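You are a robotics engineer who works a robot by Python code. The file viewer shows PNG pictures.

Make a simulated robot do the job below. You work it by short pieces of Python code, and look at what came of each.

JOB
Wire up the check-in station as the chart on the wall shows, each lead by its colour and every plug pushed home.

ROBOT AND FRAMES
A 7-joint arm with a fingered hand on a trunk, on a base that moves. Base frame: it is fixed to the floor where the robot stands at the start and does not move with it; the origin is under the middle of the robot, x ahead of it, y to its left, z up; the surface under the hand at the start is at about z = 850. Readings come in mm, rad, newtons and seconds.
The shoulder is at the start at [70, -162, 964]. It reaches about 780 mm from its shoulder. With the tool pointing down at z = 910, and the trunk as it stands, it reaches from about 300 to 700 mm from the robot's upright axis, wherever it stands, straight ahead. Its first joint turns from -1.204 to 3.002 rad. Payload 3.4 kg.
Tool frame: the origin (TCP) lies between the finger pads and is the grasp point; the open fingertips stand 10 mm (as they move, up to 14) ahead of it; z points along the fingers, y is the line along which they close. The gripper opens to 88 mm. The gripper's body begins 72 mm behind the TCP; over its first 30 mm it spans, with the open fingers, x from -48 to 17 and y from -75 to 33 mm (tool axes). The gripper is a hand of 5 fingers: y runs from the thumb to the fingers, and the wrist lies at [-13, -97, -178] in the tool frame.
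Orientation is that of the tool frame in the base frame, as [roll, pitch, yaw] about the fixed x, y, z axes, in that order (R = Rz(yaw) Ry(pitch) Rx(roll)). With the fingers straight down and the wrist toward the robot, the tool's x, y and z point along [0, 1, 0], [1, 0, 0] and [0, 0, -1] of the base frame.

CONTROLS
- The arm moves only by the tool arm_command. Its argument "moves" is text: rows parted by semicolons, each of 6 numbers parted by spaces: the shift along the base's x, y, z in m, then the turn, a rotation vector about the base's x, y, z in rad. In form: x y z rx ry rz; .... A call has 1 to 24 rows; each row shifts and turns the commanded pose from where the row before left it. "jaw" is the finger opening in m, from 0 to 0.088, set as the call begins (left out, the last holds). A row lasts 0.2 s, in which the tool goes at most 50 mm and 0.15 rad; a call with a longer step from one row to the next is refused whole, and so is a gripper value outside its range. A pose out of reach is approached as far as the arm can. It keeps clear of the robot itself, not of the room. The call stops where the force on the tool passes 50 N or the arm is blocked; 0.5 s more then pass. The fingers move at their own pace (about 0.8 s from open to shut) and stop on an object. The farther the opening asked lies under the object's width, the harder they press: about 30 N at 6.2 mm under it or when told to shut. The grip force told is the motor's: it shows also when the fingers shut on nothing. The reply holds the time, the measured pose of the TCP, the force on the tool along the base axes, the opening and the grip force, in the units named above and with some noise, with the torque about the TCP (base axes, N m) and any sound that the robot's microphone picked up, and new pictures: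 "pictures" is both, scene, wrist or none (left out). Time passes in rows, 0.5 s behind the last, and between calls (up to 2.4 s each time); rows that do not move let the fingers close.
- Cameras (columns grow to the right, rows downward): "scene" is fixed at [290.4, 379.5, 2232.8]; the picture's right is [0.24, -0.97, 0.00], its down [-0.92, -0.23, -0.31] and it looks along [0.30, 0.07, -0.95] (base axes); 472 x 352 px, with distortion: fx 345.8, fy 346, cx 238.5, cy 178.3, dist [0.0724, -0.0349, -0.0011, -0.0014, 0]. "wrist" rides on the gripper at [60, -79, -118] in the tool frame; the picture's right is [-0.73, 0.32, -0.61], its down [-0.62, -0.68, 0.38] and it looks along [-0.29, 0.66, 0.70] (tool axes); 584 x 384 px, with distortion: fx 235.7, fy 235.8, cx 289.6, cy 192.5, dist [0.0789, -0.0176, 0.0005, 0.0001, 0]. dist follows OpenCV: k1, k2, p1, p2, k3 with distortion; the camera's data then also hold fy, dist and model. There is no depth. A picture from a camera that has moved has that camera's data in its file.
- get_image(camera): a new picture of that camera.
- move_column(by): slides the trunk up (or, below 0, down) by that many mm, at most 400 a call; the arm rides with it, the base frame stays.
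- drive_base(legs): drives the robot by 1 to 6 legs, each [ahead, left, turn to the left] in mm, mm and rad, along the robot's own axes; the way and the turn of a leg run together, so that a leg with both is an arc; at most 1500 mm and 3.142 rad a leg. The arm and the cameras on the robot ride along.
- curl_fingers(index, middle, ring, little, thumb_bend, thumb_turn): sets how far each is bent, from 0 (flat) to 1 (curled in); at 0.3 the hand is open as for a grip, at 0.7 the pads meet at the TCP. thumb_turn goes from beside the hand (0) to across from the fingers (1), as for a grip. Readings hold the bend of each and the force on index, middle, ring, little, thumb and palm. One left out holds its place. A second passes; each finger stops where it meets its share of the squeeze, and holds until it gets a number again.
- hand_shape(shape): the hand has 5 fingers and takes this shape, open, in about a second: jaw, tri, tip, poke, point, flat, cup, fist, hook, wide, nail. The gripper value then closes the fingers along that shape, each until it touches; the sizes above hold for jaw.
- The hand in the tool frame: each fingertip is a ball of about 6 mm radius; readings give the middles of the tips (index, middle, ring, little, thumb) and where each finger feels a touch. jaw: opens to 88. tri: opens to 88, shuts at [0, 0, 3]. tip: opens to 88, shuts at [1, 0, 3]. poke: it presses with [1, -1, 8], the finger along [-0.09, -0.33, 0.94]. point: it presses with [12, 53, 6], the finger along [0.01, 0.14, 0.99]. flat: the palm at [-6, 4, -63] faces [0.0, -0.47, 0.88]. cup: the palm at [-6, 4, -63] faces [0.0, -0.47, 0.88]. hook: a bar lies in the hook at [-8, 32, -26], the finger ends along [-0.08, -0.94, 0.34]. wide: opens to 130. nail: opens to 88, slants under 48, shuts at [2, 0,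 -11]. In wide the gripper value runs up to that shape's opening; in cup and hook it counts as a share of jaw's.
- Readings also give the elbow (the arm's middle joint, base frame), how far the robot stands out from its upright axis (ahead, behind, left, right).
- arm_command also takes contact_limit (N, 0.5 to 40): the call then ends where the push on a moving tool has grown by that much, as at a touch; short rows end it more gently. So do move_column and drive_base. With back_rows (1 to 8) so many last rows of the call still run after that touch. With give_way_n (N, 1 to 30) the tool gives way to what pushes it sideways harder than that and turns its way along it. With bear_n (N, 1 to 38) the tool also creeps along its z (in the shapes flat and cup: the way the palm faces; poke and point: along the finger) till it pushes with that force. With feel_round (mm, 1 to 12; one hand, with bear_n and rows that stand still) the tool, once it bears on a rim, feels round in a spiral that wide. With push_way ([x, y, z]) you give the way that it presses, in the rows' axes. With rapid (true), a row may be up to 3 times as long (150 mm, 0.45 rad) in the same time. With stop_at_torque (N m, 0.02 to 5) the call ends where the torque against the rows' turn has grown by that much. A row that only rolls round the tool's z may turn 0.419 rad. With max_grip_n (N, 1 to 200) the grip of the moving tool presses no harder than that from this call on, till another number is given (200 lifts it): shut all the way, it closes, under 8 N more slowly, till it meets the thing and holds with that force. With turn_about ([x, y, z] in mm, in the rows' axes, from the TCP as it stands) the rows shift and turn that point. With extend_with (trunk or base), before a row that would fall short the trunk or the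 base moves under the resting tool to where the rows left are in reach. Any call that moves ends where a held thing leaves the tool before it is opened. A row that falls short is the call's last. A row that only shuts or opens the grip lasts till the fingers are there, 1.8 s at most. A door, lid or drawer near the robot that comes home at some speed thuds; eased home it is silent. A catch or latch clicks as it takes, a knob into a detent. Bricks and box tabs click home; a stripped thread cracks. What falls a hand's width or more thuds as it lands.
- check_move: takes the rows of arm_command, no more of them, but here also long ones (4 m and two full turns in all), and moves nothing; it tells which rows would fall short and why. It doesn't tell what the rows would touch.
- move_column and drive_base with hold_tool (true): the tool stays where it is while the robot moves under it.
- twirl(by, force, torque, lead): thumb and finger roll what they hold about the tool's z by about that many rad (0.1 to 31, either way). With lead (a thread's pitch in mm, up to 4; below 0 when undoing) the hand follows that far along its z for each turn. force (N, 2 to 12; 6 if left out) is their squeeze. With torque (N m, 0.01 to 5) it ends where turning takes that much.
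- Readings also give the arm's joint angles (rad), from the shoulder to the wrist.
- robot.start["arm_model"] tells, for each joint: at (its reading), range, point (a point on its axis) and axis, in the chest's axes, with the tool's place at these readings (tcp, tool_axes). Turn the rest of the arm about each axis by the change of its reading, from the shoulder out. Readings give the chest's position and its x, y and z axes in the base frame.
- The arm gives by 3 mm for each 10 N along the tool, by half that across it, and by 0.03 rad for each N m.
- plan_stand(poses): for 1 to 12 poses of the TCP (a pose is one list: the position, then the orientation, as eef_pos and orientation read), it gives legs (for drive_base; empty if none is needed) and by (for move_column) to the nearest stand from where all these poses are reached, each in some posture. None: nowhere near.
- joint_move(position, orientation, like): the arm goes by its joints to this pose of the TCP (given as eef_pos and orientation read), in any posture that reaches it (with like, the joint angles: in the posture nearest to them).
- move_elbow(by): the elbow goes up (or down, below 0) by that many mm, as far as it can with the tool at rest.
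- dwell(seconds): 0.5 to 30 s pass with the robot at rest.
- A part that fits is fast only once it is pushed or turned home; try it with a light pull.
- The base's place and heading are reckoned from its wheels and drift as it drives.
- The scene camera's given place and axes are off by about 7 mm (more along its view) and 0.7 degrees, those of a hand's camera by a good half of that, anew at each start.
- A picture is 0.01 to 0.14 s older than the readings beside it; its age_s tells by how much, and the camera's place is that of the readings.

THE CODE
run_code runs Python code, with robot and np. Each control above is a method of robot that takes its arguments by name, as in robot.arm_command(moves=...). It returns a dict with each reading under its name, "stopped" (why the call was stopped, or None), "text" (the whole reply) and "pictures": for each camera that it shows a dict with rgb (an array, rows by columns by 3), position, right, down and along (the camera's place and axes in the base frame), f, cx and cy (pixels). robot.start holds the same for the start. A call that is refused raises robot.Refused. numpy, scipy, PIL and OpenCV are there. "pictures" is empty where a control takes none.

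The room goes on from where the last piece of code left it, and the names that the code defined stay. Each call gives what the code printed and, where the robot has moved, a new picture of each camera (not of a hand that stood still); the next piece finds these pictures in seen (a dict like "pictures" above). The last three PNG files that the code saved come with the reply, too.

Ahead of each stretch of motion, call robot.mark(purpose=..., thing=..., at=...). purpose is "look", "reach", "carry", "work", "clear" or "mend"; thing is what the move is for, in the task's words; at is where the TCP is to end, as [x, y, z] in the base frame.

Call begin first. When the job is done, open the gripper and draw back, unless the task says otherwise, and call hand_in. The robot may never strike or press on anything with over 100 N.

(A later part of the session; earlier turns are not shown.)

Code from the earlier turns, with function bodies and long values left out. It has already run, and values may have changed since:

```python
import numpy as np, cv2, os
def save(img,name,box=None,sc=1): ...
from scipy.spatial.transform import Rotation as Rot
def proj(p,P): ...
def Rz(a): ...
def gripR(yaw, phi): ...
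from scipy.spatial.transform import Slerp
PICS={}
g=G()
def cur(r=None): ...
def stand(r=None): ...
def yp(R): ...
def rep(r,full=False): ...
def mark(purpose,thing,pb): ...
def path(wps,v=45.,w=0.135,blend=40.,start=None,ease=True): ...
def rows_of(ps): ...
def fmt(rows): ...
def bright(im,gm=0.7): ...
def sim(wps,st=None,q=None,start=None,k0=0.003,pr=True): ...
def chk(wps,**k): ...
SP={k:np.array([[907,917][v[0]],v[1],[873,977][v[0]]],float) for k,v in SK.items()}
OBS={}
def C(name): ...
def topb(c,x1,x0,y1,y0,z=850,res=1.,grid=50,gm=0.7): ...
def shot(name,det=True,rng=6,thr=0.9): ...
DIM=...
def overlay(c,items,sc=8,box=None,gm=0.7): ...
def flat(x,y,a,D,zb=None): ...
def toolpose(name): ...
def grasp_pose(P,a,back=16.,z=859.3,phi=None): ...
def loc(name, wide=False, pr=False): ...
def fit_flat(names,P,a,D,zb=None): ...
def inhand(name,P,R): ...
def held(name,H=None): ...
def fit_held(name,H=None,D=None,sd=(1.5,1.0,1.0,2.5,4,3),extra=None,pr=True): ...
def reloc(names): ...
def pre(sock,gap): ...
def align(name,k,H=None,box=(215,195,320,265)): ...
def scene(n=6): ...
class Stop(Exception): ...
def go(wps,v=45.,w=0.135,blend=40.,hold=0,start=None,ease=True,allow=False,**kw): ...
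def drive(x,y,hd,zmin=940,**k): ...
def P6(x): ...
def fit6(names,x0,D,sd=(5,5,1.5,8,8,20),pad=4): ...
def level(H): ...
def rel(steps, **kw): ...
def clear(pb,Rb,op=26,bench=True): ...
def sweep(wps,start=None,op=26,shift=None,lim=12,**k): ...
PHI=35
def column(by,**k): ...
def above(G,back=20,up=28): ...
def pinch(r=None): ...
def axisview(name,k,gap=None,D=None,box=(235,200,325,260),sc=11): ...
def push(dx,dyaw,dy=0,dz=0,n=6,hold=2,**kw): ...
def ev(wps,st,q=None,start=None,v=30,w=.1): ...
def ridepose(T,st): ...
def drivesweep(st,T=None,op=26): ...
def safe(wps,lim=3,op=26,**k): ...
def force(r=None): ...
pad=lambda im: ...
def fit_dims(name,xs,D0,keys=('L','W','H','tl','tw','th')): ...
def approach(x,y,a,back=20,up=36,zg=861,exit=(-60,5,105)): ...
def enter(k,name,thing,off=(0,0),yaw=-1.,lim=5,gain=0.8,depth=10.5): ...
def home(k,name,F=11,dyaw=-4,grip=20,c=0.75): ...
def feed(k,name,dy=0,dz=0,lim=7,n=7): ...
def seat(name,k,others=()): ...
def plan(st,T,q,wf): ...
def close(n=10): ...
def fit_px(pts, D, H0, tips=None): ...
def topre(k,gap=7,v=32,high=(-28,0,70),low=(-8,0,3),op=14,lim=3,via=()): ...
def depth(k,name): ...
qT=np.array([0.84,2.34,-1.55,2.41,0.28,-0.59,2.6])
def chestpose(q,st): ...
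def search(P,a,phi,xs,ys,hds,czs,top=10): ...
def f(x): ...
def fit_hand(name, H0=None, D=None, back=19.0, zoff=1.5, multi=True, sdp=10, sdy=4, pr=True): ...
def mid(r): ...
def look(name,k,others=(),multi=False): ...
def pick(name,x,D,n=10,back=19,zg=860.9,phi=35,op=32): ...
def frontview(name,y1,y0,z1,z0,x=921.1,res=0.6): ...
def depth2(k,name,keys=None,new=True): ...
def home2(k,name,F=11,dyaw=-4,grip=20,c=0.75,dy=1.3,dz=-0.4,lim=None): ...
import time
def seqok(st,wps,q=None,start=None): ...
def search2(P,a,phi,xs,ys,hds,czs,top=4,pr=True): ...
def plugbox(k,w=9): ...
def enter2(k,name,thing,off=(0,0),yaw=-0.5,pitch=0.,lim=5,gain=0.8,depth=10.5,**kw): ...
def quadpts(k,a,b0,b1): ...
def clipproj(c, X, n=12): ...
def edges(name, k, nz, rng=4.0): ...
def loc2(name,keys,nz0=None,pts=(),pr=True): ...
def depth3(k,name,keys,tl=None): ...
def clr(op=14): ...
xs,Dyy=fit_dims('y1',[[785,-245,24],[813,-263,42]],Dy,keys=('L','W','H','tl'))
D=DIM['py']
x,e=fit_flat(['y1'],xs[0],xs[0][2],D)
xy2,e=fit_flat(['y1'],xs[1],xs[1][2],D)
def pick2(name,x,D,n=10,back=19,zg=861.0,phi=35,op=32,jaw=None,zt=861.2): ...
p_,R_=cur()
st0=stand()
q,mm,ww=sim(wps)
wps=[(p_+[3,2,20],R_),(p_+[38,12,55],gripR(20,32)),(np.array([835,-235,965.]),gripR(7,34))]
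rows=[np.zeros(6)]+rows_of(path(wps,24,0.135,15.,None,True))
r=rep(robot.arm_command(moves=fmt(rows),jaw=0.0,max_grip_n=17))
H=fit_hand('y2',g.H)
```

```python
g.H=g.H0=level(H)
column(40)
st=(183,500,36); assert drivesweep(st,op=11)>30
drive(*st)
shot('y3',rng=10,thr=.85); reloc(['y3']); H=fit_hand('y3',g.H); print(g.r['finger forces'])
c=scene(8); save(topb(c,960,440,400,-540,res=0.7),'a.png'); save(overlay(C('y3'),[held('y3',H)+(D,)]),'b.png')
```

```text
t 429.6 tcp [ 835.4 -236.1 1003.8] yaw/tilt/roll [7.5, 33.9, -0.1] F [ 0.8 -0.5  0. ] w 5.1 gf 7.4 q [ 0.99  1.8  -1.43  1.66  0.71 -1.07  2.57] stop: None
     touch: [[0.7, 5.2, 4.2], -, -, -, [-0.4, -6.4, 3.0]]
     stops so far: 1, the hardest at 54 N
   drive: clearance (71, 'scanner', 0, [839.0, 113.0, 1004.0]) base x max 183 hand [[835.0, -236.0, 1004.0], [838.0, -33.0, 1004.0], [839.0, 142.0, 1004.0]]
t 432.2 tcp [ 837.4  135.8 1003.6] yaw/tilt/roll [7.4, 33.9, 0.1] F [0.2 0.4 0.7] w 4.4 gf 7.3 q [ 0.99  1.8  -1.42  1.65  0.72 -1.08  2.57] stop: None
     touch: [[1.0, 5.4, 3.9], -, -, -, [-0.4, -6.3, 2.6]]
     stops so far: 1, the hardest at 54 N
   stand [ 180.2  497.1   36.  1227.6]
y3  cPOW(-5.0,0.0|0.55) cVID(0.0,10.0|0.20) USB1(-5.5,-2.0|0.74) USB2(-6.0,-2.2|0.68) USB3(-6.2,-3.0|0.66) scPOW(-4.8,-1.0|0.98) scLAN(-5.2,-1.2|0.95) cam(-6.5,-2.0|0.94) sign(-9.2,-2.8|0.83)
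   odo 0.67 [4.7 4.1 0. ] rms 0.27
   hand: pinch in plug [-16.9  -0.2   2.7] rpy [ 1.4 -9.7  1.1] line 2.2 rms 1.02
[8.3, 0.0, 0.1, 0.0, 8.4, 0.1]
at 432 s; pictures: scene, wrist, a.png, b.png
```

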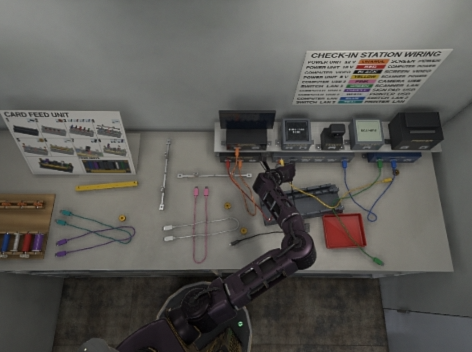

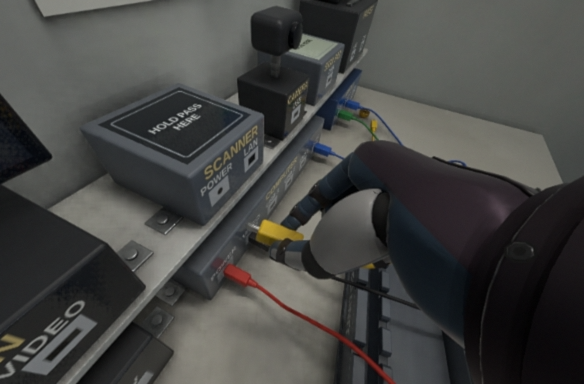

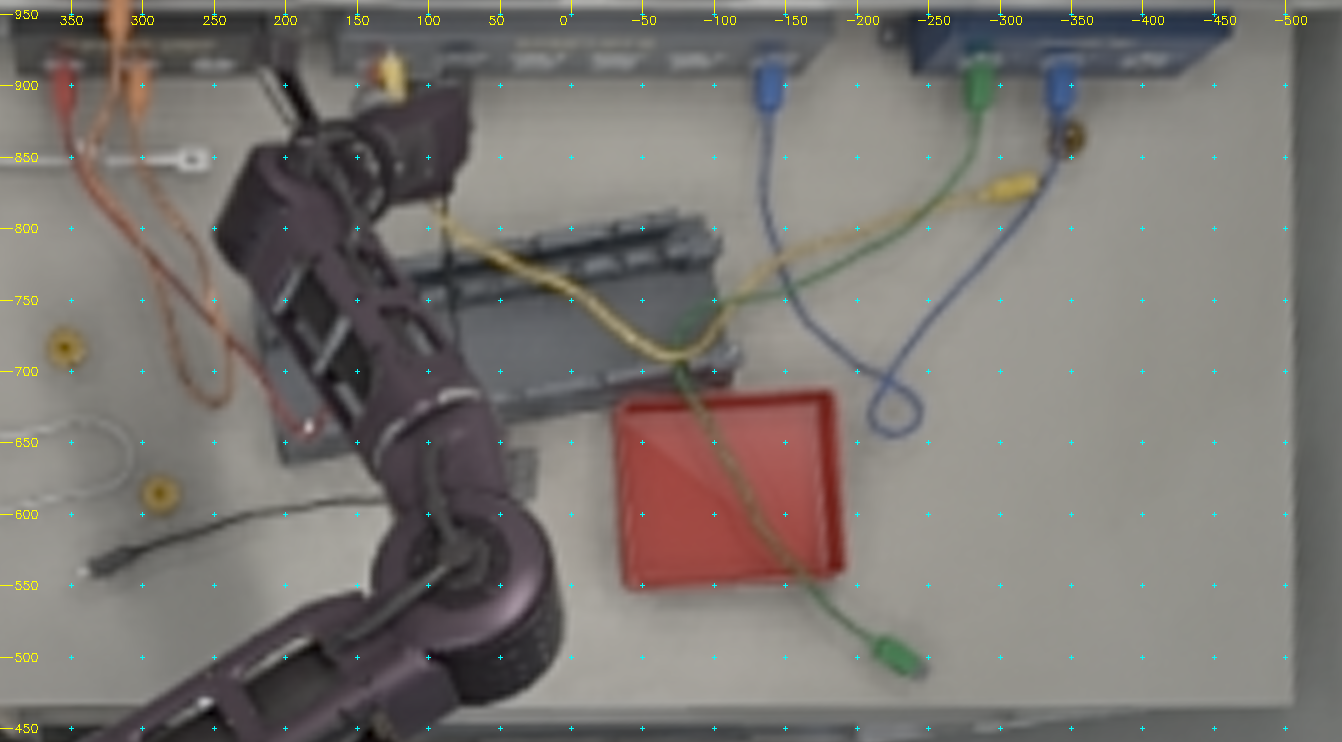

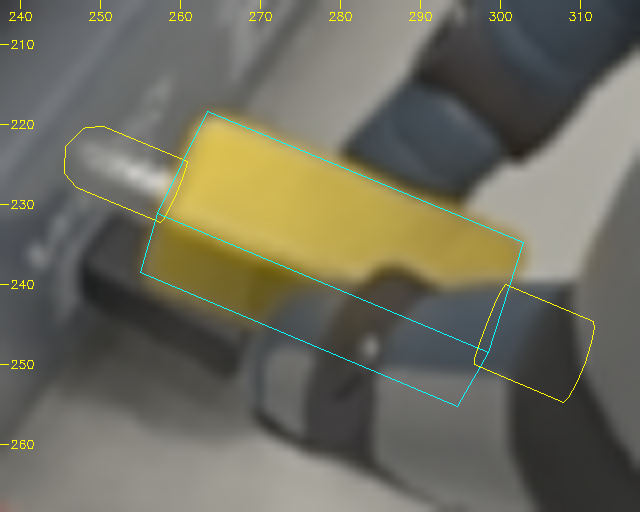

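```python
g.H=g.H0=level(H)
mark('carry','yellow lead, first plug',SP['scPOW']+[-34,0,5])
Tp=pre('scPOW',7); sim([Tp,(Tp[0]+[24,0,0],Rz(np.radians(-12))@Tp[1])])
topre('scPOW',op=11,v=28,high=(-28,6,10),low=(-10,1,1))
save(look('y4','scPOW',('scLAN','cam')),'a.png'); print(pinch())
```

```text
[885. 110. 977.] err 0.0 marg 0.28 [ 1.02  1.5  -1.35  1.07  0.88 -1.14  2.23] elbow [ 548.  191. 1207.] low 1207.0
   [909. 110. 977.] err 0.0 marg 0.17 [ 1.13  1.26 -1.31  0.68  0.83 -1.25  2.19] elbow [ 589.  246. 1183.] low 1183.0
   pre [885.  109.6 976.7] (np.float64(-1.1), np.float64(25.3), np.float64(-0.2))
   clearance: {'scanner': (7, 16, [904.0, 110.0, 977.0])}
t 433.7 tcp [884.7 112.5 976.9] yaw/tilt/roll [-0.8, 25.4, -0.3] F [0.  0.2 0. ] w 4.1 gf 7.2 q [ 1.    1.52 -1.33  1.15  0.87 -1.17  2.27] stop: None
     touch: [[0.8, 5.0, 4.0], -, -, -, [0.4, -6.4, 3.2]]
     joints allow a turn about the tool's z of: [0.698, -1.396]
     stops so far: 1, the hardest at 54 N
y4 
   hand: pinch in plug [-16.9   0.1   2.3] rpy [  1.5 -11.9   1.9] line 2.8 rms 1.03
    scPOW d[1.  1.2] R2 0.65 scLAN d[0.6 1.9] R2 0.66 cam d[-1.2 -1.6] R2 0.91
   loc y4 [ 1.3 -0.4  0.3] [-0.05  0.06  0.34] rms 4.94
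   tip - socket [-6.2  3.3  1.4] rpy [ 1.5 -2.5  0.7]
(array([887.30893908, 114.1383606 , 974.0227267 ]), array([-0.40936493, 19.01507108,  1.3488855 ]))
at 434 s; pictures: scene, wrist, a.png
```

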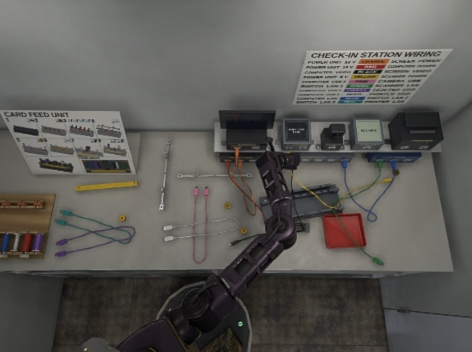

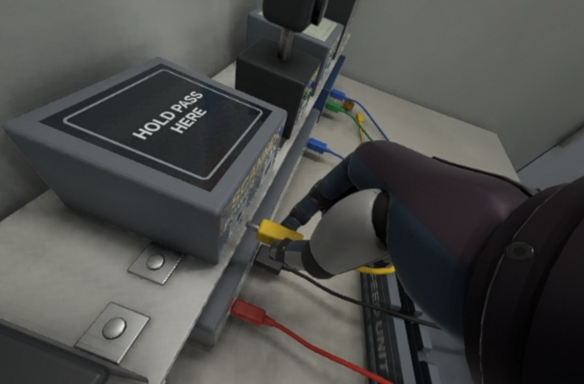

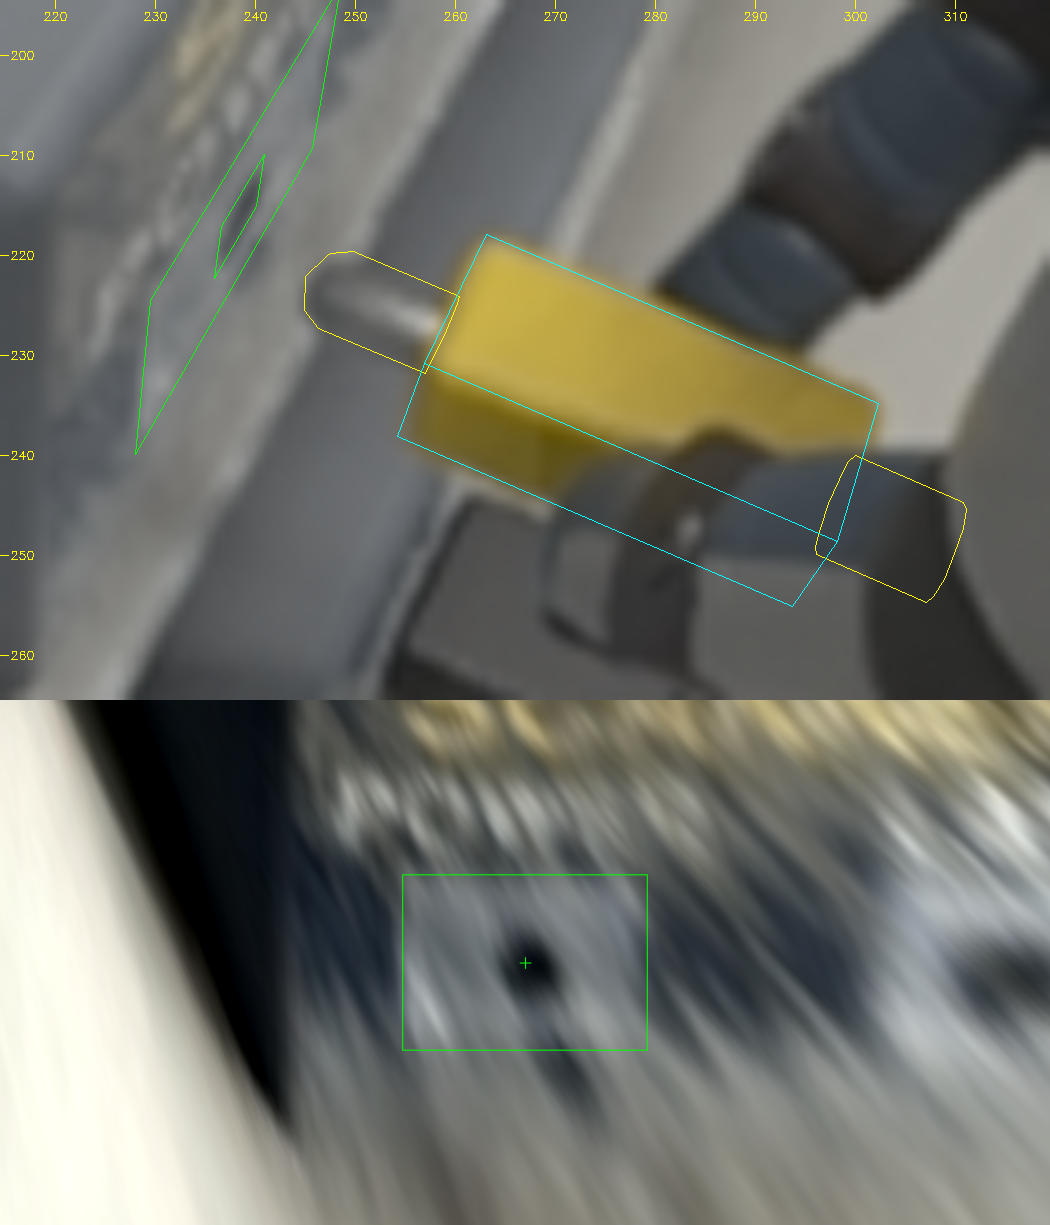

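```python
OBS['y4'].pop('cam'); loc('y4',pr=True)
x,e=fit6(['y4'],np.r_[SP['cPOW']-[1,0,0],0,0,0],dict(DIM['p'],tl=0.5),sd=(4,2,.3,2,2,2),pad=3); print('red',(x-np.r_[SP['cPOW'],0,0,0]).round(1),e)
print(toolpose('y4')[0].round(1),cur()[0].round(1))
for p0 in (-6,-10):
    G0=gripR(0,PHI); m,_=mid(g.r); Rh=G0.T@Rot.from_euler('xyz',[0,p0,1.],degrees=True).as_matrix(); H0=(m-Rh@np.array([-17.2,0,2.2]),Rh)
    H=fit_hand('y4',H0,multi=False,sdp=4); P,R=held('y4',H); print((P+R[:,0]*9.9-SP['scPOW']).round(1),Rot.from_matrix(R).as_euler('xyz',degrees=True).round(1))
g.H=H; save(align('y4','scPOW',H),'a.png')
```

```text
loc y4 [0.6 0.2 1.1] [ 0.07  0.04 -0.04] rms 1.24
red [-1.3 -0.2  0.  -0.4 -0.5  0.3] 0.4959484842582488
[885.3 112.7 977.9] [884.7 112.5 976.9]
   hand: pinch in plug [-16.9   0.    2.2] rpy [  1.5 -10.6   1.1] line 2.8 rms 1.03
[-6.4  3.5  2. ] [ 1.3 -1.1  0.3]
   hand: pinch in plug [-16.9   0.2   2.4] rpy [  1.6 -11.6   1.7] line 2.8 rms 1.03
[-6.4  3.6  2.2] [ 1.5 -2.1  0.9]
   tip - socket [-6.4  3.6  2.2] rpy [ 1.5 -2.1  0.9]
at 434 s; pictures: a.png
```

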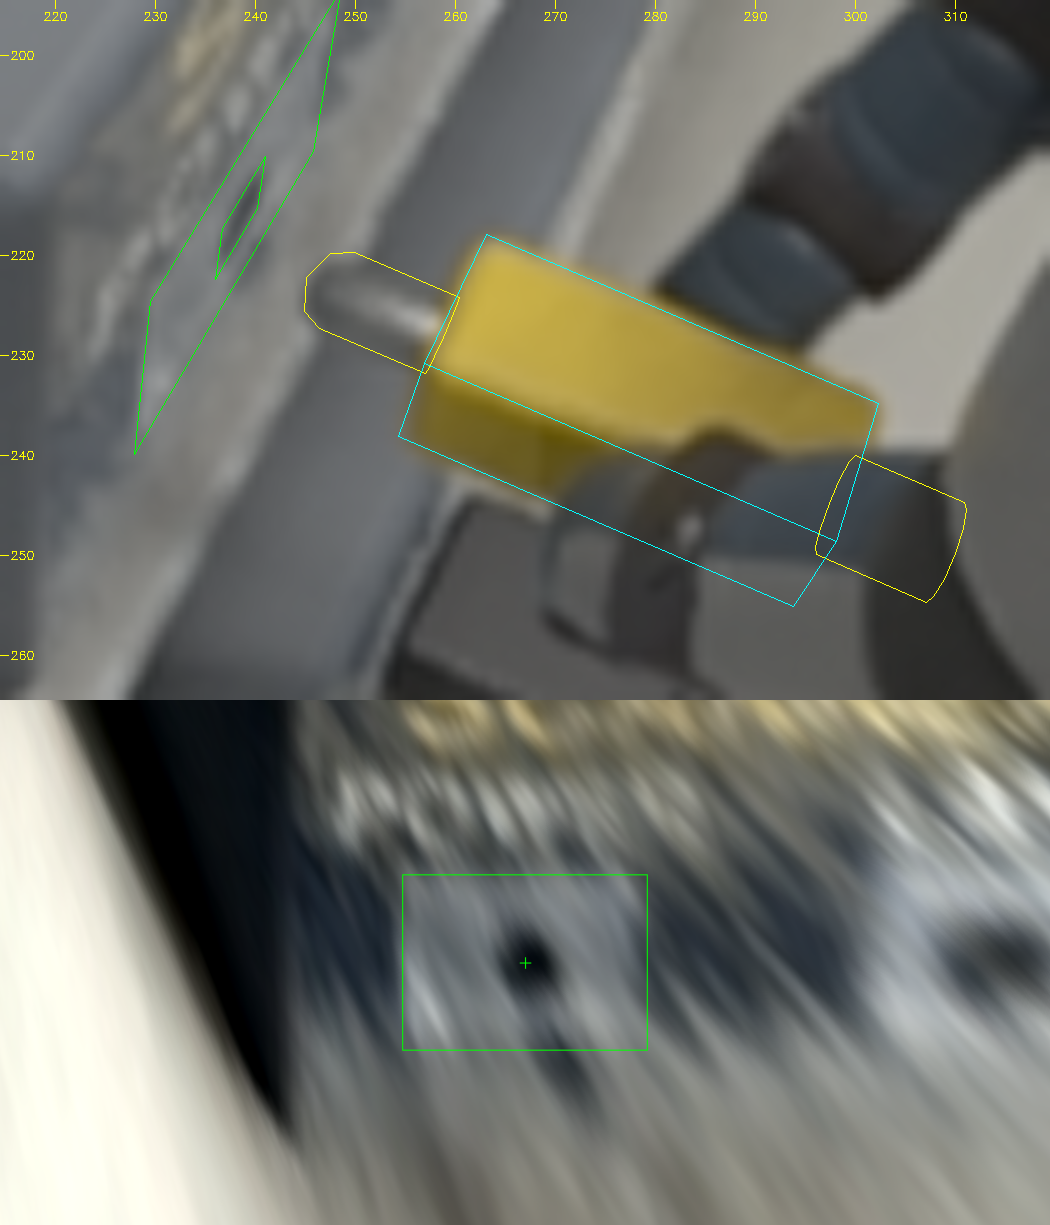

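```python
def enter3(k,name,thing,off=(0,0),yaw=-0.5,pitch=0.,lim=5,gain=0.8,depth=10.5,**kw):
    P,R=held(name); tip=P+R[:,0]*g.D['tl']; d=SP[k]-tip+[0,off[0],off[1]]; e=Rot.from_matrix(R).as_euler('xyz',degrees=True)
    rv=np.array([0,(pitch-e[1])*gain,(yaw-e[2])*gain]); rv[np.abs(rv)<0.8]=0
    p1,R1=cur(); tp,_=toolpose(name); tip=tip+p1-tp
    Rr=Rot.from_rotvec(np.radians(rv)).as_matrix(); p2=tip+Rr@(p1-tip)+[d[0]-2.5,d[1],d[2]]; sl=Slerp([0,1],Rot.from_matrix([R1,Rr@R1]))
    ps=[(p1+(p2-p1)*t,sl(t)) for t in (0,.5,1)]; n=int(round((depth+2.5)/1.6))
    ps+=[(p2+[1.6*i,0,0],sl(1)) for i in range(1,n+1)]
    mark('work',thing,p2+[2.5+g.D['tl'],0,0]); print('   corr',d.round(1),rv.round(1))
    r=rep(robot.arm_command(moves=fmt(rows_of(ps)),contact_limit=lim,**kw)); g.nz=PICS[name].get('nz'); g.snap='snap' in r['text']; print('   ',r['finger forces'],r['fingertips'][0],r['fingertips'][4])
def depth4(k,name,refs=(),keys=()):
    # camera pose from seated plugs (refs: (socket, dims)) and plate edges, then the held plug
    shot(name,det=False); OBS[name]={}; p=PICS[name]; p['nz']=np.zeros(6); pts=[]
    for a,Dr in refs:
        x,e=fit6([name],np.r_[SP[a]-[1,0,0],0,0,0],dict(Dr,tl=0.5),sd=(3,3,.2,1,2,2),pad=3); P_,R_=P6(x); cen=P_-R_[:,0]*Dr['L']/2
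        if e<0.9: pts.append((SP[a]-[1+Dr['L']/2,0,0],proj(C(name),cen)[0]))
    if keys or pts: loc2(name,keys,pts=pts)
    H=fit_held(name,g.H,D=dict(g.D,tl=2),sd=(2,.6,.8,2,4,3),pr=False); Pn,Rn=held(name,H); g.gap=gap=SP[k][0]-Pn[0]
    print('   gap %.1f depth %.1f'%(gap,g.D['tl']-gap),'off',(Pn-SP[k])[1:].round(1),'tip',(Pn+Rn[:,0]*g.D['tl']-SP[k]).round(1),'rpy',Rot.from_matrix(Rn).as_euler('xyz',degrees=True).round(1),'pinch',pinch()[0].round(1),'tcp',toolpose(name)[0].round(1))
    return axisview(name,k,gap,box=(225,195,315,260),sc=8)
g.H0=level(g.H)
enter3('scPOW','y4','yellow lead, first plug',off=(0,0.3),yaw=-1.5,pitch=0,gain=0.8,depth=8,lim=4,jaw=0.0,max_grip_n=14)
save(depth4('scPOW','y5',refs=[('cPOW',DIM['p']),('cLAN',DIM['lg'])]),'a.png')
```

```text
corr [ 6.4 -3.6 -1.9] [ 0.   1.7 -1.9]
t 436.1 tcp [897.1 108.7 976.8] yaw/tilt/roll [-2.9, 23.5, -0.3] F [-1.1  0.2 -0.2] w 4.9 gf 12.0 q [ 1.04  1.44 -1.3   0.99  0.87 -1.2   2.17] stop: stopped in row 9: the force on the tool changed by as much as was asked; the commanded pose now lies on the row's line, as far along as the tool got
     touch: [[0.1, 5.1, 2.3], -, -, -, [0.1, -6.5, 2.1]]
     joints allow a turn about the tool's z of: [0.524, -1.571]
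     stops so far: 1, the hardest at 54 N
     stopped in row 9: the force on the tool changed by as much as was asked; the commanded pose now lies on the row's line, as far along as the tool got
    [13.3, 0.0, 0.0, 0.1, 13.5, 0.0] [1.1, 7.8, 4.5] [0.0, -9.9, 1.7]
   loc2 y5 0 [ 0.8 -0.2 -0.1] [0.   0.03 0.01] rms 0.27
   gap 5.7 depth 4.2 off [-0.1  1.1] tip [ 4.2 -0.2  1.5] rpy [ 1.9 -2.4 -0.5] pinch [898.9 109.7 974.2] tcp [897.6 109.6 977.5]
at 436 s; pictures: scene, wrist, a.png
```

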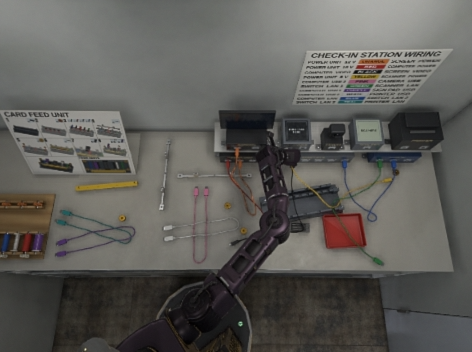

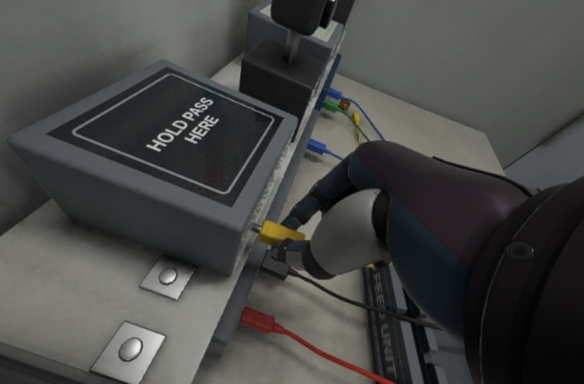

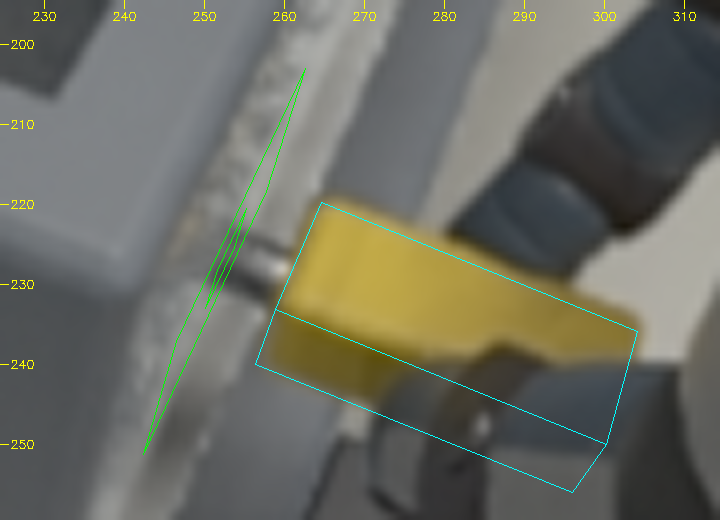

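```python
r=push(13,-8,dy=0.6,dz=-0.5,n=8,hold=2,max_grip_n=14,jaw=0.0,contact_limit=14); print(force().round(1))
save(depth4('scPOW','y6',refs=[('cPOW',DIM['p']),('cLAN',DIM['lg'])]),'a.png'); clr(11)
```

```text
t 438.5 tcp [902.  109.5 978.2] yaw/tilt/roll [-10.7, 23.1, -0.6] F [-10.    2.3   0.5] w 3.9 gf 14.2 q [ 1.09  1.33 -1.28  0.81  0.84 -1.29  2.18] stop: stopped in row 9: the force on the tool changed by as much as was asked; the commanded pose now lies on the row's line, as far along as the tool got
     touch: [[1.0, 6.4, 4.6], -, -, -, [-1.1, -7.2, 1.6]]
     joints allow a turn about the tool's z of: [0.175, -2.269]
     stops so far: 1, the hardest at 54 N
     stopped in row 9: the force on the tool changed by as much as was asked; the commanded pose now lies on the row's line, as far along as the tool got
    [13.6, 0.0, 0.0, 0.0, 15.6, 0.0] [0.8, 8.7, 4.7] [-1.5, -10.4, 1.6] M [0.05  0.039 0.03 ]
   pinch [903.  110.2 975.2] line -0.8
[-10.    2.3   0.5]
   loc2 y6 0 [ 1.6 -0.5 -0.2] [ 0.01  0.05 -0.01] rms 0.31
   gap 2.9 depth 7.0 off [-1.8 -0.1] tip [ 6.9 -3.1 -0. ] rpy [ 2.1 -0.7 -7.8] pinch [903.  110.2 975.2] tcp [903.1 109.2 977.9]
   clear {'monitor': (np.float64(13.2), 27), 'scanner': (np.float64(8.4), 16)}
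at 439 s; pictures: scene, wrist, a.png
```

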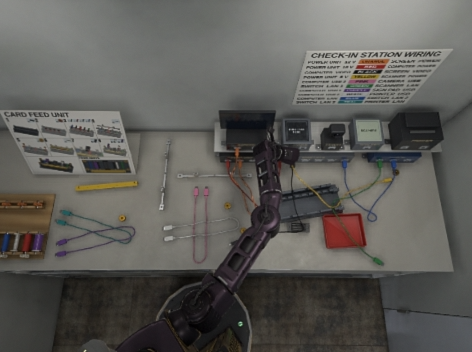

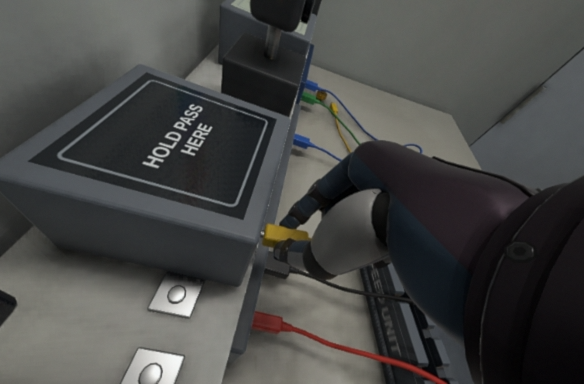

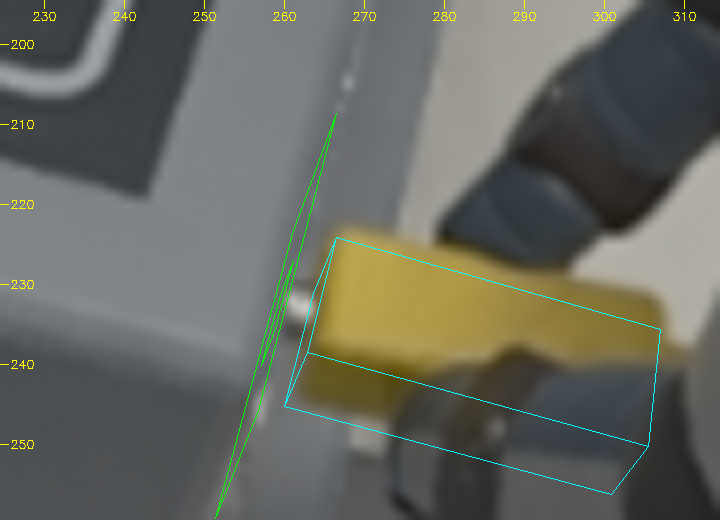

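```python
r=push(3,0,dy=1.6,dz=-2.0,n=4,hold=2); print(force().round(1))
save(depth4('scPOW','y7',refs=[('cPOW',DIM['p']),('cLAN',DIM['lg'])]),'a.png'); clr(11)
```

```text
t 439.8 tcp [904.3 110.6 976. ] yaw/tilt/roll [-10.5, 23.0, -0.5] F [-9.1 -0.6  2.7] w 3.9 gf 14.5 q [ 1.09  1.31 -1.27  0.78  0.83 -1.28  2.17] stop: None
     mean force: [-8.6, -0.53, 1.39]
     touch: [[1.1, 6.5, 3.6], -, -, -, [-0.5, -5.9, 3.4]]
     joints allow a turn about the tool's z of: [0.175, -2.269]
     heard: snap
     stops so far: 1, the hardest at 54 N
    [14.1, 0.0, 0.0, 0.0, 15.2, 0.0] [0.8, 8.7, 4.7] [-1.2, -9.6, 2.0] M [0.031 0.003 0.04 ]
   pinch [905.5 110.8 972.8] line -1.6
[-8.5  1.5  1.4]
   loc2 y7 0 [ 2.5 -0.6 -0. ] [0.03 0.06 0.02] rms 0.75
   gap 0.9 depth 9.0 off [-0.6 -0.8] tip [ 8.9 -1.8 -0.6] rpy [ 2.3 -1.2 -7. ] pinch [905.5 110.8 972.8] tcp [906.4 110.7 975.7]
   clear {'monitor': (np.float64(11.0), 27), 'scanner': (np.float64(6.1), 16)}
at 440 s; pictures: scene, wrist, a.png
```

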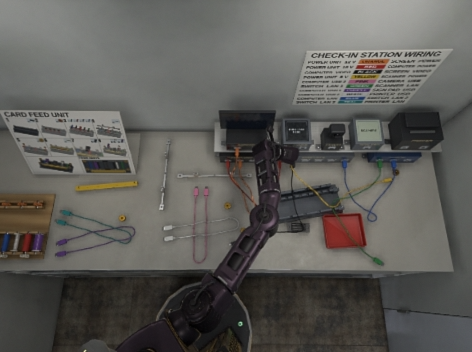

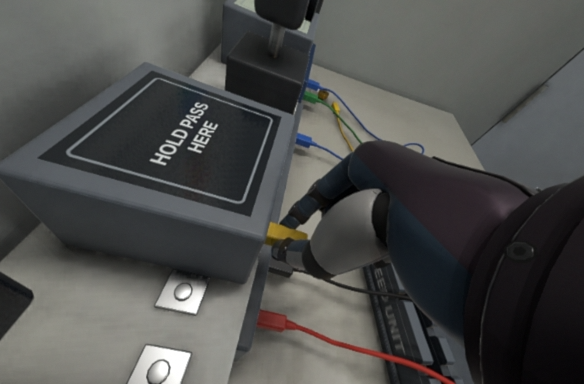

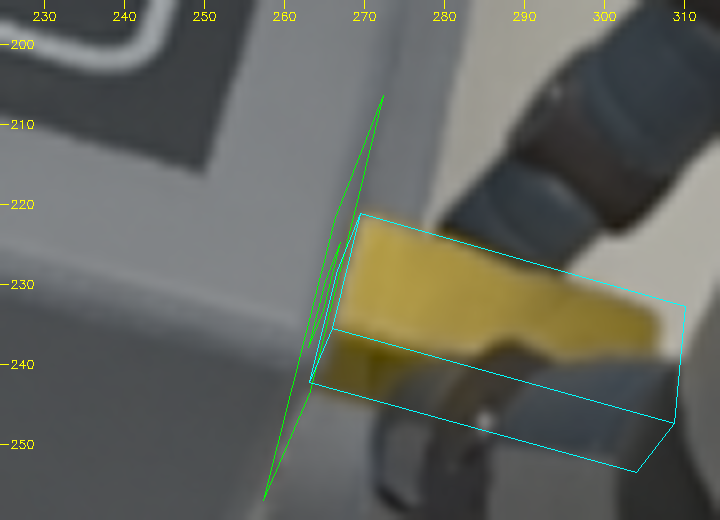

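```python
def pull2(thing,dyaw=4,extra=3.0,c=0.62,dy=-1.5,dz=0.5):
    x0=pinch()[0][0]; d=-force()[0]*c+extra; mark('work',thing+': light pull',cur()[0]+[-2,0,0])
    r=push(-d,dyaw,dy=dy,dz=dz,n=4 if d>6 else 2,hold=2); print('   PULL',force().round(1),'pinch moved %.1f'%(pinch()[0][0]-x0))
pull2('yellow lead, first plug',dyaw=7,extra=3.3,dy=-1.5,dz=1.5)
save(depth4('scPOW','y8',refs=[('cPOW',DIM['p']),('cLAN',DIM['lg'])]),'a.png')
c=scene(8); save(topb(c,960,640,-40,-400,res=0.35),'b.png')
```

```text
t 441.1 tcp [900.6 111.5 975.5] yaw/tilt/roll [-3.5, 23.3, -0.5] F [3.  0.4 0.2] w 3.9 gf 13.3 q [ 1.03  1.42 -1.28  0.96  0.86 -1.21  2.17] stop: None
     mean force: [1.57, 1.56, 0.17]
     touch: [[2.2, 5.1, 4.1], -, -, -, [4.1, -6.5, 3.0]]
     joints allow a turn about the tool's z of: [0.349, -1.571]
     stops so far: 1, the hardest at 54 N
    [12.9, 0.1, 0.0, 0.1, 14.2, 0.0] [2.0, 7.4, 4.7] [4.1, -10.8, 2.6] M [-0.005 -0.019  0.06 ]
   pinch [904.9 112.9 973.3] line -6.9
   PULL [1.9 1.2 0.2] pinch moved -0.5
   loc2 y8 0 [ 1.4 -0.5  0.2] [0.03 0.04 0.01] rms 0.50
   gap 0.1 depth 9.8 off [0.  0.2] tip [ 9.8 -0.6  1. ] rpy [ 3.5 -4.7 -3.5] pinch [904.9 112.9 973.3] tcp [901.7 110.9 975.8]
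at 441 s; pictures: scene, wrist, a.png, b.png
```

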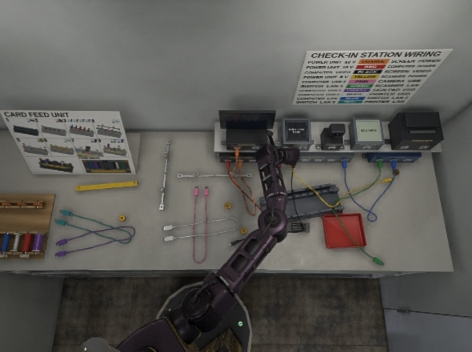

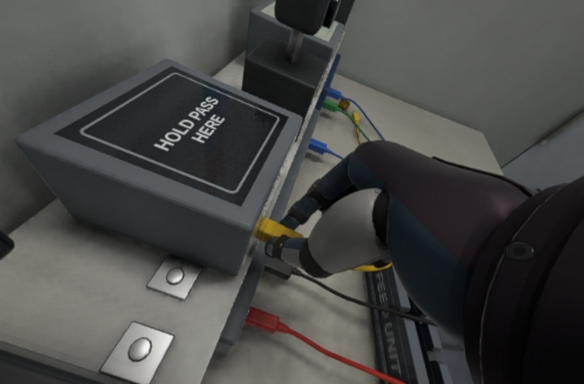

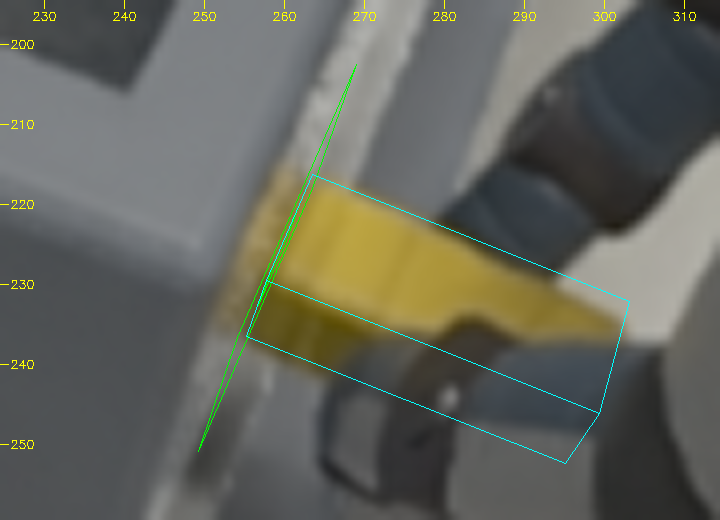

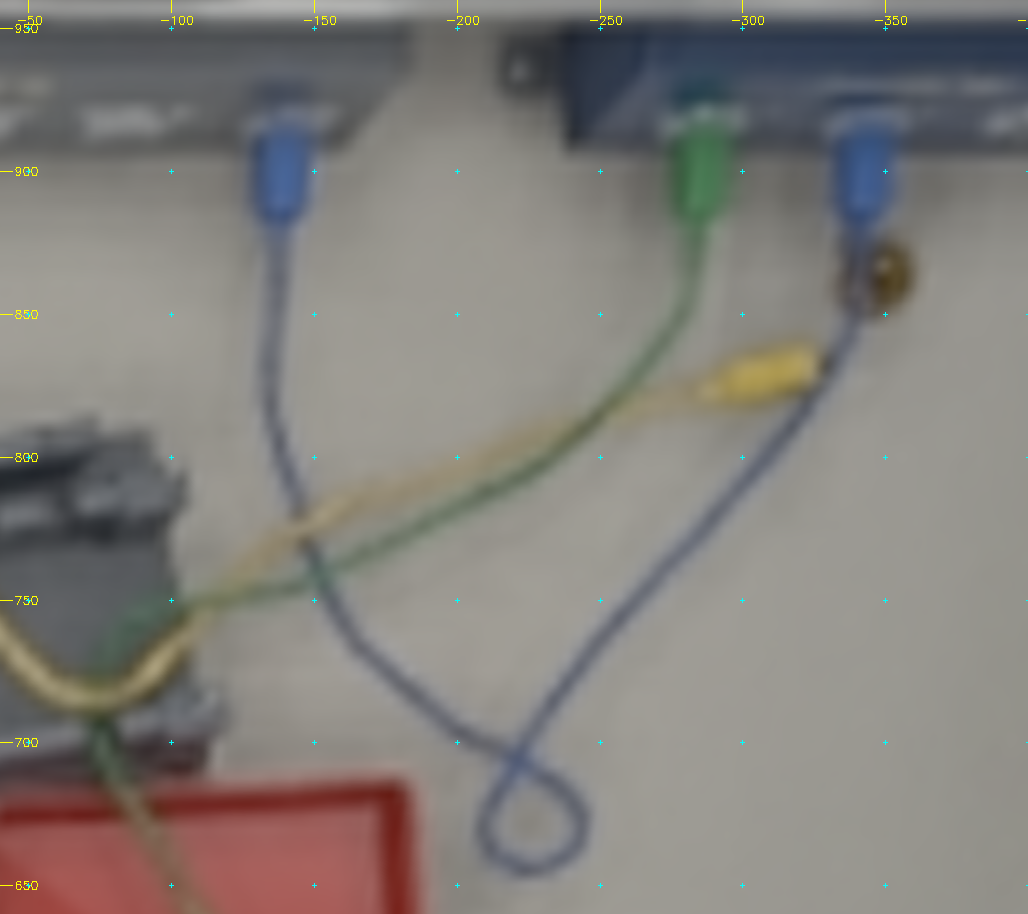

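```python
plugbox('scPOW')
res=[]
for a,ph in ((-40,28),(-50,25),(-60,25),(-50,15)):
  Gy=(np.array([822,-295,861.]),gripR(a,ph)); Ay=above(Gy,10,40); res=[]
  for y in (170,210,250,290):
    for hd in (5,15,25):
      for cz in (1150,1230):
        st=(185,y,hd,cz); s=chestpose(qT,st)
        wps=[(Ay[0]+[-30,20,60],gripR(a+15,ph)),Ay,Gy,(np.array([735,-320,870.]),gripR(a+45,ph))]; o=ev(wps,st,q=qT,start=s)
        if len(o)==len(wps) and max(k[0] for k in o[1:])<3: res.append((round(float(min(min(k[1] for k in o[1:]),min(k[2] for k in o)-0.45)),2),st,o[2][3].round(2)))
  d=clear(*Gy,24); print(a,ph,{k:round(v[0]) for k,v in d.items() if v[0]<20})
  for r_ in sorted(res,key=lambda a:-a[0])[:3]: print('   ',r_)
```

```text
-40 28 {}
-50 25 {'signp': 9}
-60 25 {'signp': 3, 'p_LAN1': 15}
-50 15 {'printer': 18, 'signp': 1, 'p_LAN1': 18}
at 441 s; pictures: none, as the robot has not moved
```

```python
for a,ph in ((-35,28),(-45,25)):
  Gy=(np.array([822,-295,861.]),gripR(a,ph)); Ay=above(Gy,10,40)
  for st in [(185,170,25,1190),(185,200,25,1190),(185,170,15,1190),(185,200,15,1150),(185,140,25,1150),(185,170,30,1120)]:
        s=chestpose(qT,st)
        wps=[(Ay[0]+[-30,20,60],gripR(a+25,ph)),Ay,Gy,(np.array([750,-320,870.]),gripR(a+30,ph))]; o=ev(wps,st,q=qT,start=s)
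        print(a,ph,st,[(round(float(k[0]),1),round(float(k[1]),2)) for k in o],o[min(2,len(o)-1)][3].round(2))
```

```text
-35 28 (185, 170, 25, 1190) [(0.0, 0.07), (28.4, 0.0)] [ 0.9   1.2  -1.06  0.91  0.69 -1.41  2.57]
-35 28 (185, 200, 25, 1190) [(0.0, 0.1), (4.6, 0.0), (2.7, 0.0), (0.0, 0.16)] [ 0.96  0.98 -1.02  0.35  0.61 -1.21  2.36]
-35 28 (185, 170, 15, 1190) [(32.2, 0.0)] [ 0.84  1.3  -0.91  1.48  0.61 -1.41  2.34]
-35 28 (185, 200, 15, 1150) [(40.9, 0.0)] [ 0.78  1.32 -0.7   1.43  0.6  -1.41  2.17]
-35 28 (185, 140, 25, 1150) [(29.2, 0.0)] [ 0.59  1.62 -0.76  1.64  0.81 -1.41  2.48]
-35 28 (185, 170, 30, 1120) [(0.0, 0.1), (85.1, 0.0)] [ 0.57  1.38 -0.54  1.11  0.64 -1.41  2.48]
-45 25 (185, 170, 25, 1190) [(44.0, 0.0)] [ 0.71  1.49 -0.89  1.42  0.79 -1.41  2.49]
-45 25 (185, 200, 25, 1190) [(16.7, 0.0)] [ 0.69  1.51 -0.89  1.32  0.81 -1.41  2.42]
-45 25 (185, 170, 15, 1190) [(85.8, 0.0)] [ 0.99  1.22 -0.99  1.37  0.63 -1.41  2.39]
-45 25 (185, 200, 15, 1150) [(100.0, 0.0)] [ 0.95  1.23 -0.79  1.34  0.57 -1.41  2.22]
-45 25 (185, 140, 25, 1150) [(112.2, 0.0)] [ 0.62  1.48 -0.62  1.56  0.77 -1.41  2.46]
-45 25 (185, 170, 30, 1120) [(19.8, 0.0)] [ 0.29  1.79 -0.58  1.47  1.06 -1.41  2.5 ]
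at 441 s; pictures: none, as the robot has not moved
```

```python
t=time.time()
for a,ph in ((-35,35),(-35,22),(-45,35),(-45,22)):
  Gy=(np.array([822,-295,861.]),gripR(a,ph)); Ay=above(Gy,10,35); res=[]
  for y in (130,170,210):
    for hd in (25,35,45):
      for cz in (1100,1190,1270):
        st=(185,y,hd,cz); s=chestpose(qT,st)
        wps=[(Ay[0]+[-30,20,40],gripR(a+30,ph)),Ay,Gy]; o=ev(wps,st,q=qT,start=s)
        if len(o)==len(wps) and max(k[0] for k in o[1:])<3: res.append((round(float(min(min(k[1] for k in o[1:]),min(k[2] for k in o)-0.45)),2),st,o[2][3].round(2)))
  d=clear(*Gy,24); print(a,ph,{k:round(v[0]) for k,v in d.items() if v[0]<20})
  for r_ in sorted(res,key=lambda a:-a[0])[:4]: print('   ',r_)
print(time.time()-t)
```

```text
-35 35 {}
    (0.28, (185, 210, 45, 1100), array([ 0.65,  1.72, -1.49,  0.9 ,  1.25, -1.06,  2.71]))
    (0.19, (185, 210, 35, 1190), array([ 0.89,  1.32, -1.65,  0.64,  1.11, -1.03,  2.73]))
    (0.14, (185, 210, 45, 1190), array([ 0.96,  1.42, -2.29,  0.59,  1.68, -0.79,  2.71]))
    (0.13, (185, 170, 45, 1100), array([ 0.72,  1.75, -1.45,  1.09,  1.13, -1.19,  2.83]))
-35 22 {'signp': 19}
    (0.18, (185, 170, 45, 1100), array([ 0.12,  1.68, -0.89,  0.8 ,  1.44, -1.23,  2.43]))
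    (0.14, (185, 130, 45, 1190), array([ 0.68,  1.49, -1.47,  0.78,  1.34, -1.19,  2.61]))
    (0.08, (185, 130, 45, 1100), array([ 0.14,  1.73, -0.87,  1.  ,  1.39, -1.3 ,  2.59]))
    (0.03, (185, 170, 45, 1190), array([ 0.63,  1.4 , -1.51,  0.48,  1.49, -1.09,  2.38]))
-45 35 {}
    (0.09, (185, 210, 45, 1100), array([ 0.7 ,  1.59, -1.41,  0.67,  1.24, -1.22,  2.67]))
    (0.05, (185, 170, 45, 1190), array([ 1.01,  1.38, -2.14,  0.61,  1.55, -1.05,  2.85]))
    (0.02, (185, 170, 35, 1190), array([ 0.95,  1.23, -1.59,  0.61,  1.07, -1.26,  2.83]))
-45 22 {'signp': 9}
    (0.01, (185, 130, 45, 1190), array([ 0.74,  1.34, -1.43,  0.47,  1.36, -1.31,  2.54]))
6.1267149448394775
at 441 s; pictures: none, as the robot has not moved
```

```python
t=time.time()
for ph in (-10,-25):
  G1=(np.array([822,-297,861.]),gripR(102,ph)); G2=(np.array([762,-330,861.]),gripR(150,ph)); G3=(np.array([765,-333,861.]),gripR(-28,30)); res=[]
  for y in (60,110,160,210):
    for hd in (25,35,45):
      for cz in (1120,1170,1230):
        st=(185,y,hd,cz); s=chestpose(qT,st); up=lambda T,h:(T[0]+[0,0,h],T[1])
        wps=[(np.array([760,-260,950.]),gripR(60,10)),up(G1,40),G1,up(G1,25),G2,up(G2,50),(np.array([750,-320,930.]),gripR(90,10)),(np.array([750,-320,930.]),gripR(30,25)),up(G3,40),G3]; o=ev(wps,st,q=qT,start=s)
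        sc=round(float(min(min(k[1] for k in o[1:]),min(k[2] for k in o)-0.45)),2) if len(o)>1 else -9
        res.append((len(o)+(max(k[0] for k in o)<3),sc,st,[round(float(k[1]),2) for k in o]))
  print(ph,{k:round(v[0]) for k,v in clear(*G1,24).items() if v[0]<20})
  for r_ in sorted(res,key=lambda a:(-a[0],-a[1]))[:5]: print('   ',r_)
print(time.time()-t)
```

```text
-10 {'p_LAN2': 11, 'p_LAN1': 8}
    (np.int64(11), 0.08, (185, 110, 35, 1120), [0.1, 0.25, 0.58, 0.61, 0.19, 0.17, 0.17, 0.38, 0.08, 0.08])
    (np.int64(11), -0.21, (185, 110, 35, 1170), [0.1, 0.4, 0.71, 0.75, 0.1, 0.09, 0.19, 0.49, 0.04, 0.04])
    (10, 0.0, (185, 60, 45, 1120), [0.1, 0.19, 0.5, 0.54, 0.39, 0.35, 0.35, 0.25, 0.02, 0.0])
    (10, 0.0, (185, 60, 45, 1170), [0.1, 0.33, 0.62, 0.66, 0.22, 0.22, 0.39, 0.33, 0.0, 0.0])
    (10, 0.0, (185, 110, 25, 1120), [0.1, 0.2, 0.39, 0.39, 0.17, 0.17, 0.25, 0.42, 0.0, 0.01])
-25 {'p_LAN2': 19, 'p_LAN1': 5}
    (np.int64(11), 0.12, (185, 160, 25, 1120), [0.1, 0.26, 0.42, 0.42, 0.45, 0.43, 0.43, 0.43, 0.18, 0.12])
    (11, 0.12, (185, 160, 35, 1120), [0.1, 0.32, 0.59, 0.63, 0.33, 0.33, 0.33, 0.26, 0.16, 0.12])
    (np.int64(11), 0.04, (185, 160, 25, 1170), [0.1, 0.37, 0.13, 0.13, 0.3, 0.39, 0.45, 0.59, 0.04, 0.04])
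    (11, 0.03, (185, 110, 35, 1120), [0.1, 0.25, 0.49, 0.53, 0.53, 0.59, 0.5, 0.31, 0.08, 0.03])
    (11, 0.02, (185, 110, 35, 1170), [0.1, 0.4, 0.62, 0.66, 0.33, 0.33, 0.6, 0.28, 0.07, 0.02])
8.260136365890503
at 441 s; pictures: none, as the robot has not moved
```

```python
st=(184,165,32)
T=ridepose((np.array([780,-275,1045.]),gripR(75,-5)),st); print(T[0].round(),yp(T[1]))
p_,R_=cur()
wps=[(p_+[-18,0,45],R_),(np.array([835,115,1040.]),gripR(30,15)),T]
sim(wps); safe(wps,op=25,lim=-1)
mark('clear','yellow lead, first plug',T[0])
rel([(1.2,-0.5,0.3),(0,0,0)],jaw=0.025)
go(wps,v=38,blend=25)
shot('y9',rng=5); loc('y9'); x,e=fit6(['y9'],np.r_[SP['scPOW']-[1,0,0],0,0,0],dict(DIM['py'],tl=0.5),sd=(4,1,1,2,2,2),pad=3); print('seat',(x-np.r_[SP['scPOW'],0,0,0]).round(1),e)
assert drivesweep(st,op=25)>25
mark('reach','yellow lead, second plug',[822,-297,861])
drive(*st)
shot('y10',rng=10,thr=.85); reloc(['y10'])
save(bright(PICS['y10']['rgb']),'a.png',sc=2); save(topb(C('y10'),910,700,-140,-400,res=0.25,z=856,grid=20),'b.png')
```

```text
[ 806.  104. 1045.] (np.float64(79.1), np.float64(-5.0), np.float64(-0.0))
   [ 883.  111. 1020.] err 0.0 marg 0.10 [ 1.1   1.51 -1.25  1.09  0.85 -1.32  2.13] elbow [ 548.  190. 1215.] low 1192.0
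   [ 835.  115. 1040.] err 0.0 marg 0.10 [ 1.05  1.82 -1.3   1.41  1.08 -1.01  1.61] elbow [ 480.  141. 1259.] low 1215.0
   [ 806.  104. 1045.] err 0.0 marg 0.40 [ 1.02  1.92 -1.32  1.39  1.46 -0.76  0.43] elbow [ 454.  130. 1276.] low 1259.0
   clearance: {'scanner': (11, 16, [901.0, 111.0, 976.0]), 'p_scPOW': (3, 0, [901.0, 111.0, 976.0])}
t 442.0 tcp [899.9 109.1 977.8] yaw/tilt/roll [-3.8, 23.4, -0.6] F [ 0.1 -0.1  0.2] w 26.0 gf 0.2 q [ 1.04  1.42 -1.28  0.95  0.86 -1.21  2.16] stop: None
     joints allow a turn about the tool's z of: [0.349, -2.094]
     stops so far: 1, the hardest at 54 N
    [0.0, 0.0, 0.1, 0.0, 0.0, 0.0] [1.5, 19.0, 3.8] [2.1, -21.3, 2.3]
t 445.2 tcp [ 805.2  102.7 1044.4] yaw/tilt/roll [79.3, -5.1, 0.2] F [0.7 0.3 0.2] w 27.5 gf 0.1 q [ 1.05  1.94 -1.34  1.42  1.44 -0.77  0.45] stop: None
     joints allow a turn about the tool's z of: [1.047, -1.047]
     stops so far: 1, the hardest at 54 N
y9  PU12(0.2,0.0|0.57) PU5(0.2,-0.5|0.98) cPOW(0.0,-0.2|0.74) cVID(1.5,-1.0|0.12) USB1(-1.0,-1.2|0.89) USB2(-1.8,-1.5|0.90) LAN1(-3.8,-3.2|0.53) LAN2(-5.0,-3.2|0.45) LAN3(-5.0,-2.2|0.62) sVID(0.2,-0.2|0.98) scPOW(0.2,-0.5|0.48)
seat [-1.3 -1.  -0.2  2.5 -0.3  0.7] 0.9415049884622342
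   drive: clearance (79, 'p_scPOW', 0, [805.0, 103.0, 1044.0]) base x max 185 hand [[805.0, 103.0, 1044.0], [795.0, -101.0, 1044.0], [779.0, -276.0, 1044.0]]
t 448.1 tcp [ 781.5 -278.  1045.4] yaw/tilt/roll [75.0, -5.1, 0.1] F [0.8 0.5 0.6] w 27.5 gf 0.0 q [ 1.05  1.94 -1.34  1.42  1.44 -0.77  0.46] stop: None
     stops so far: 1, the hardest at 54 N
   stand [ 189.6  161.8   31.5 1228.7]
y10  cLAN(-2.8,7.8|0.49) LAN1(-3.5,-0.8|0.64) LAN2(-4.5,-1.0|0.61) sign(-3.2,0.0|0.97) prUSB(-4.2,-0.5|0.99)
   odo 0.9 [4.6 3.6 0. ] rms 0.27
at 448 s; pictures: scene, wrist, a.png, b.png
```

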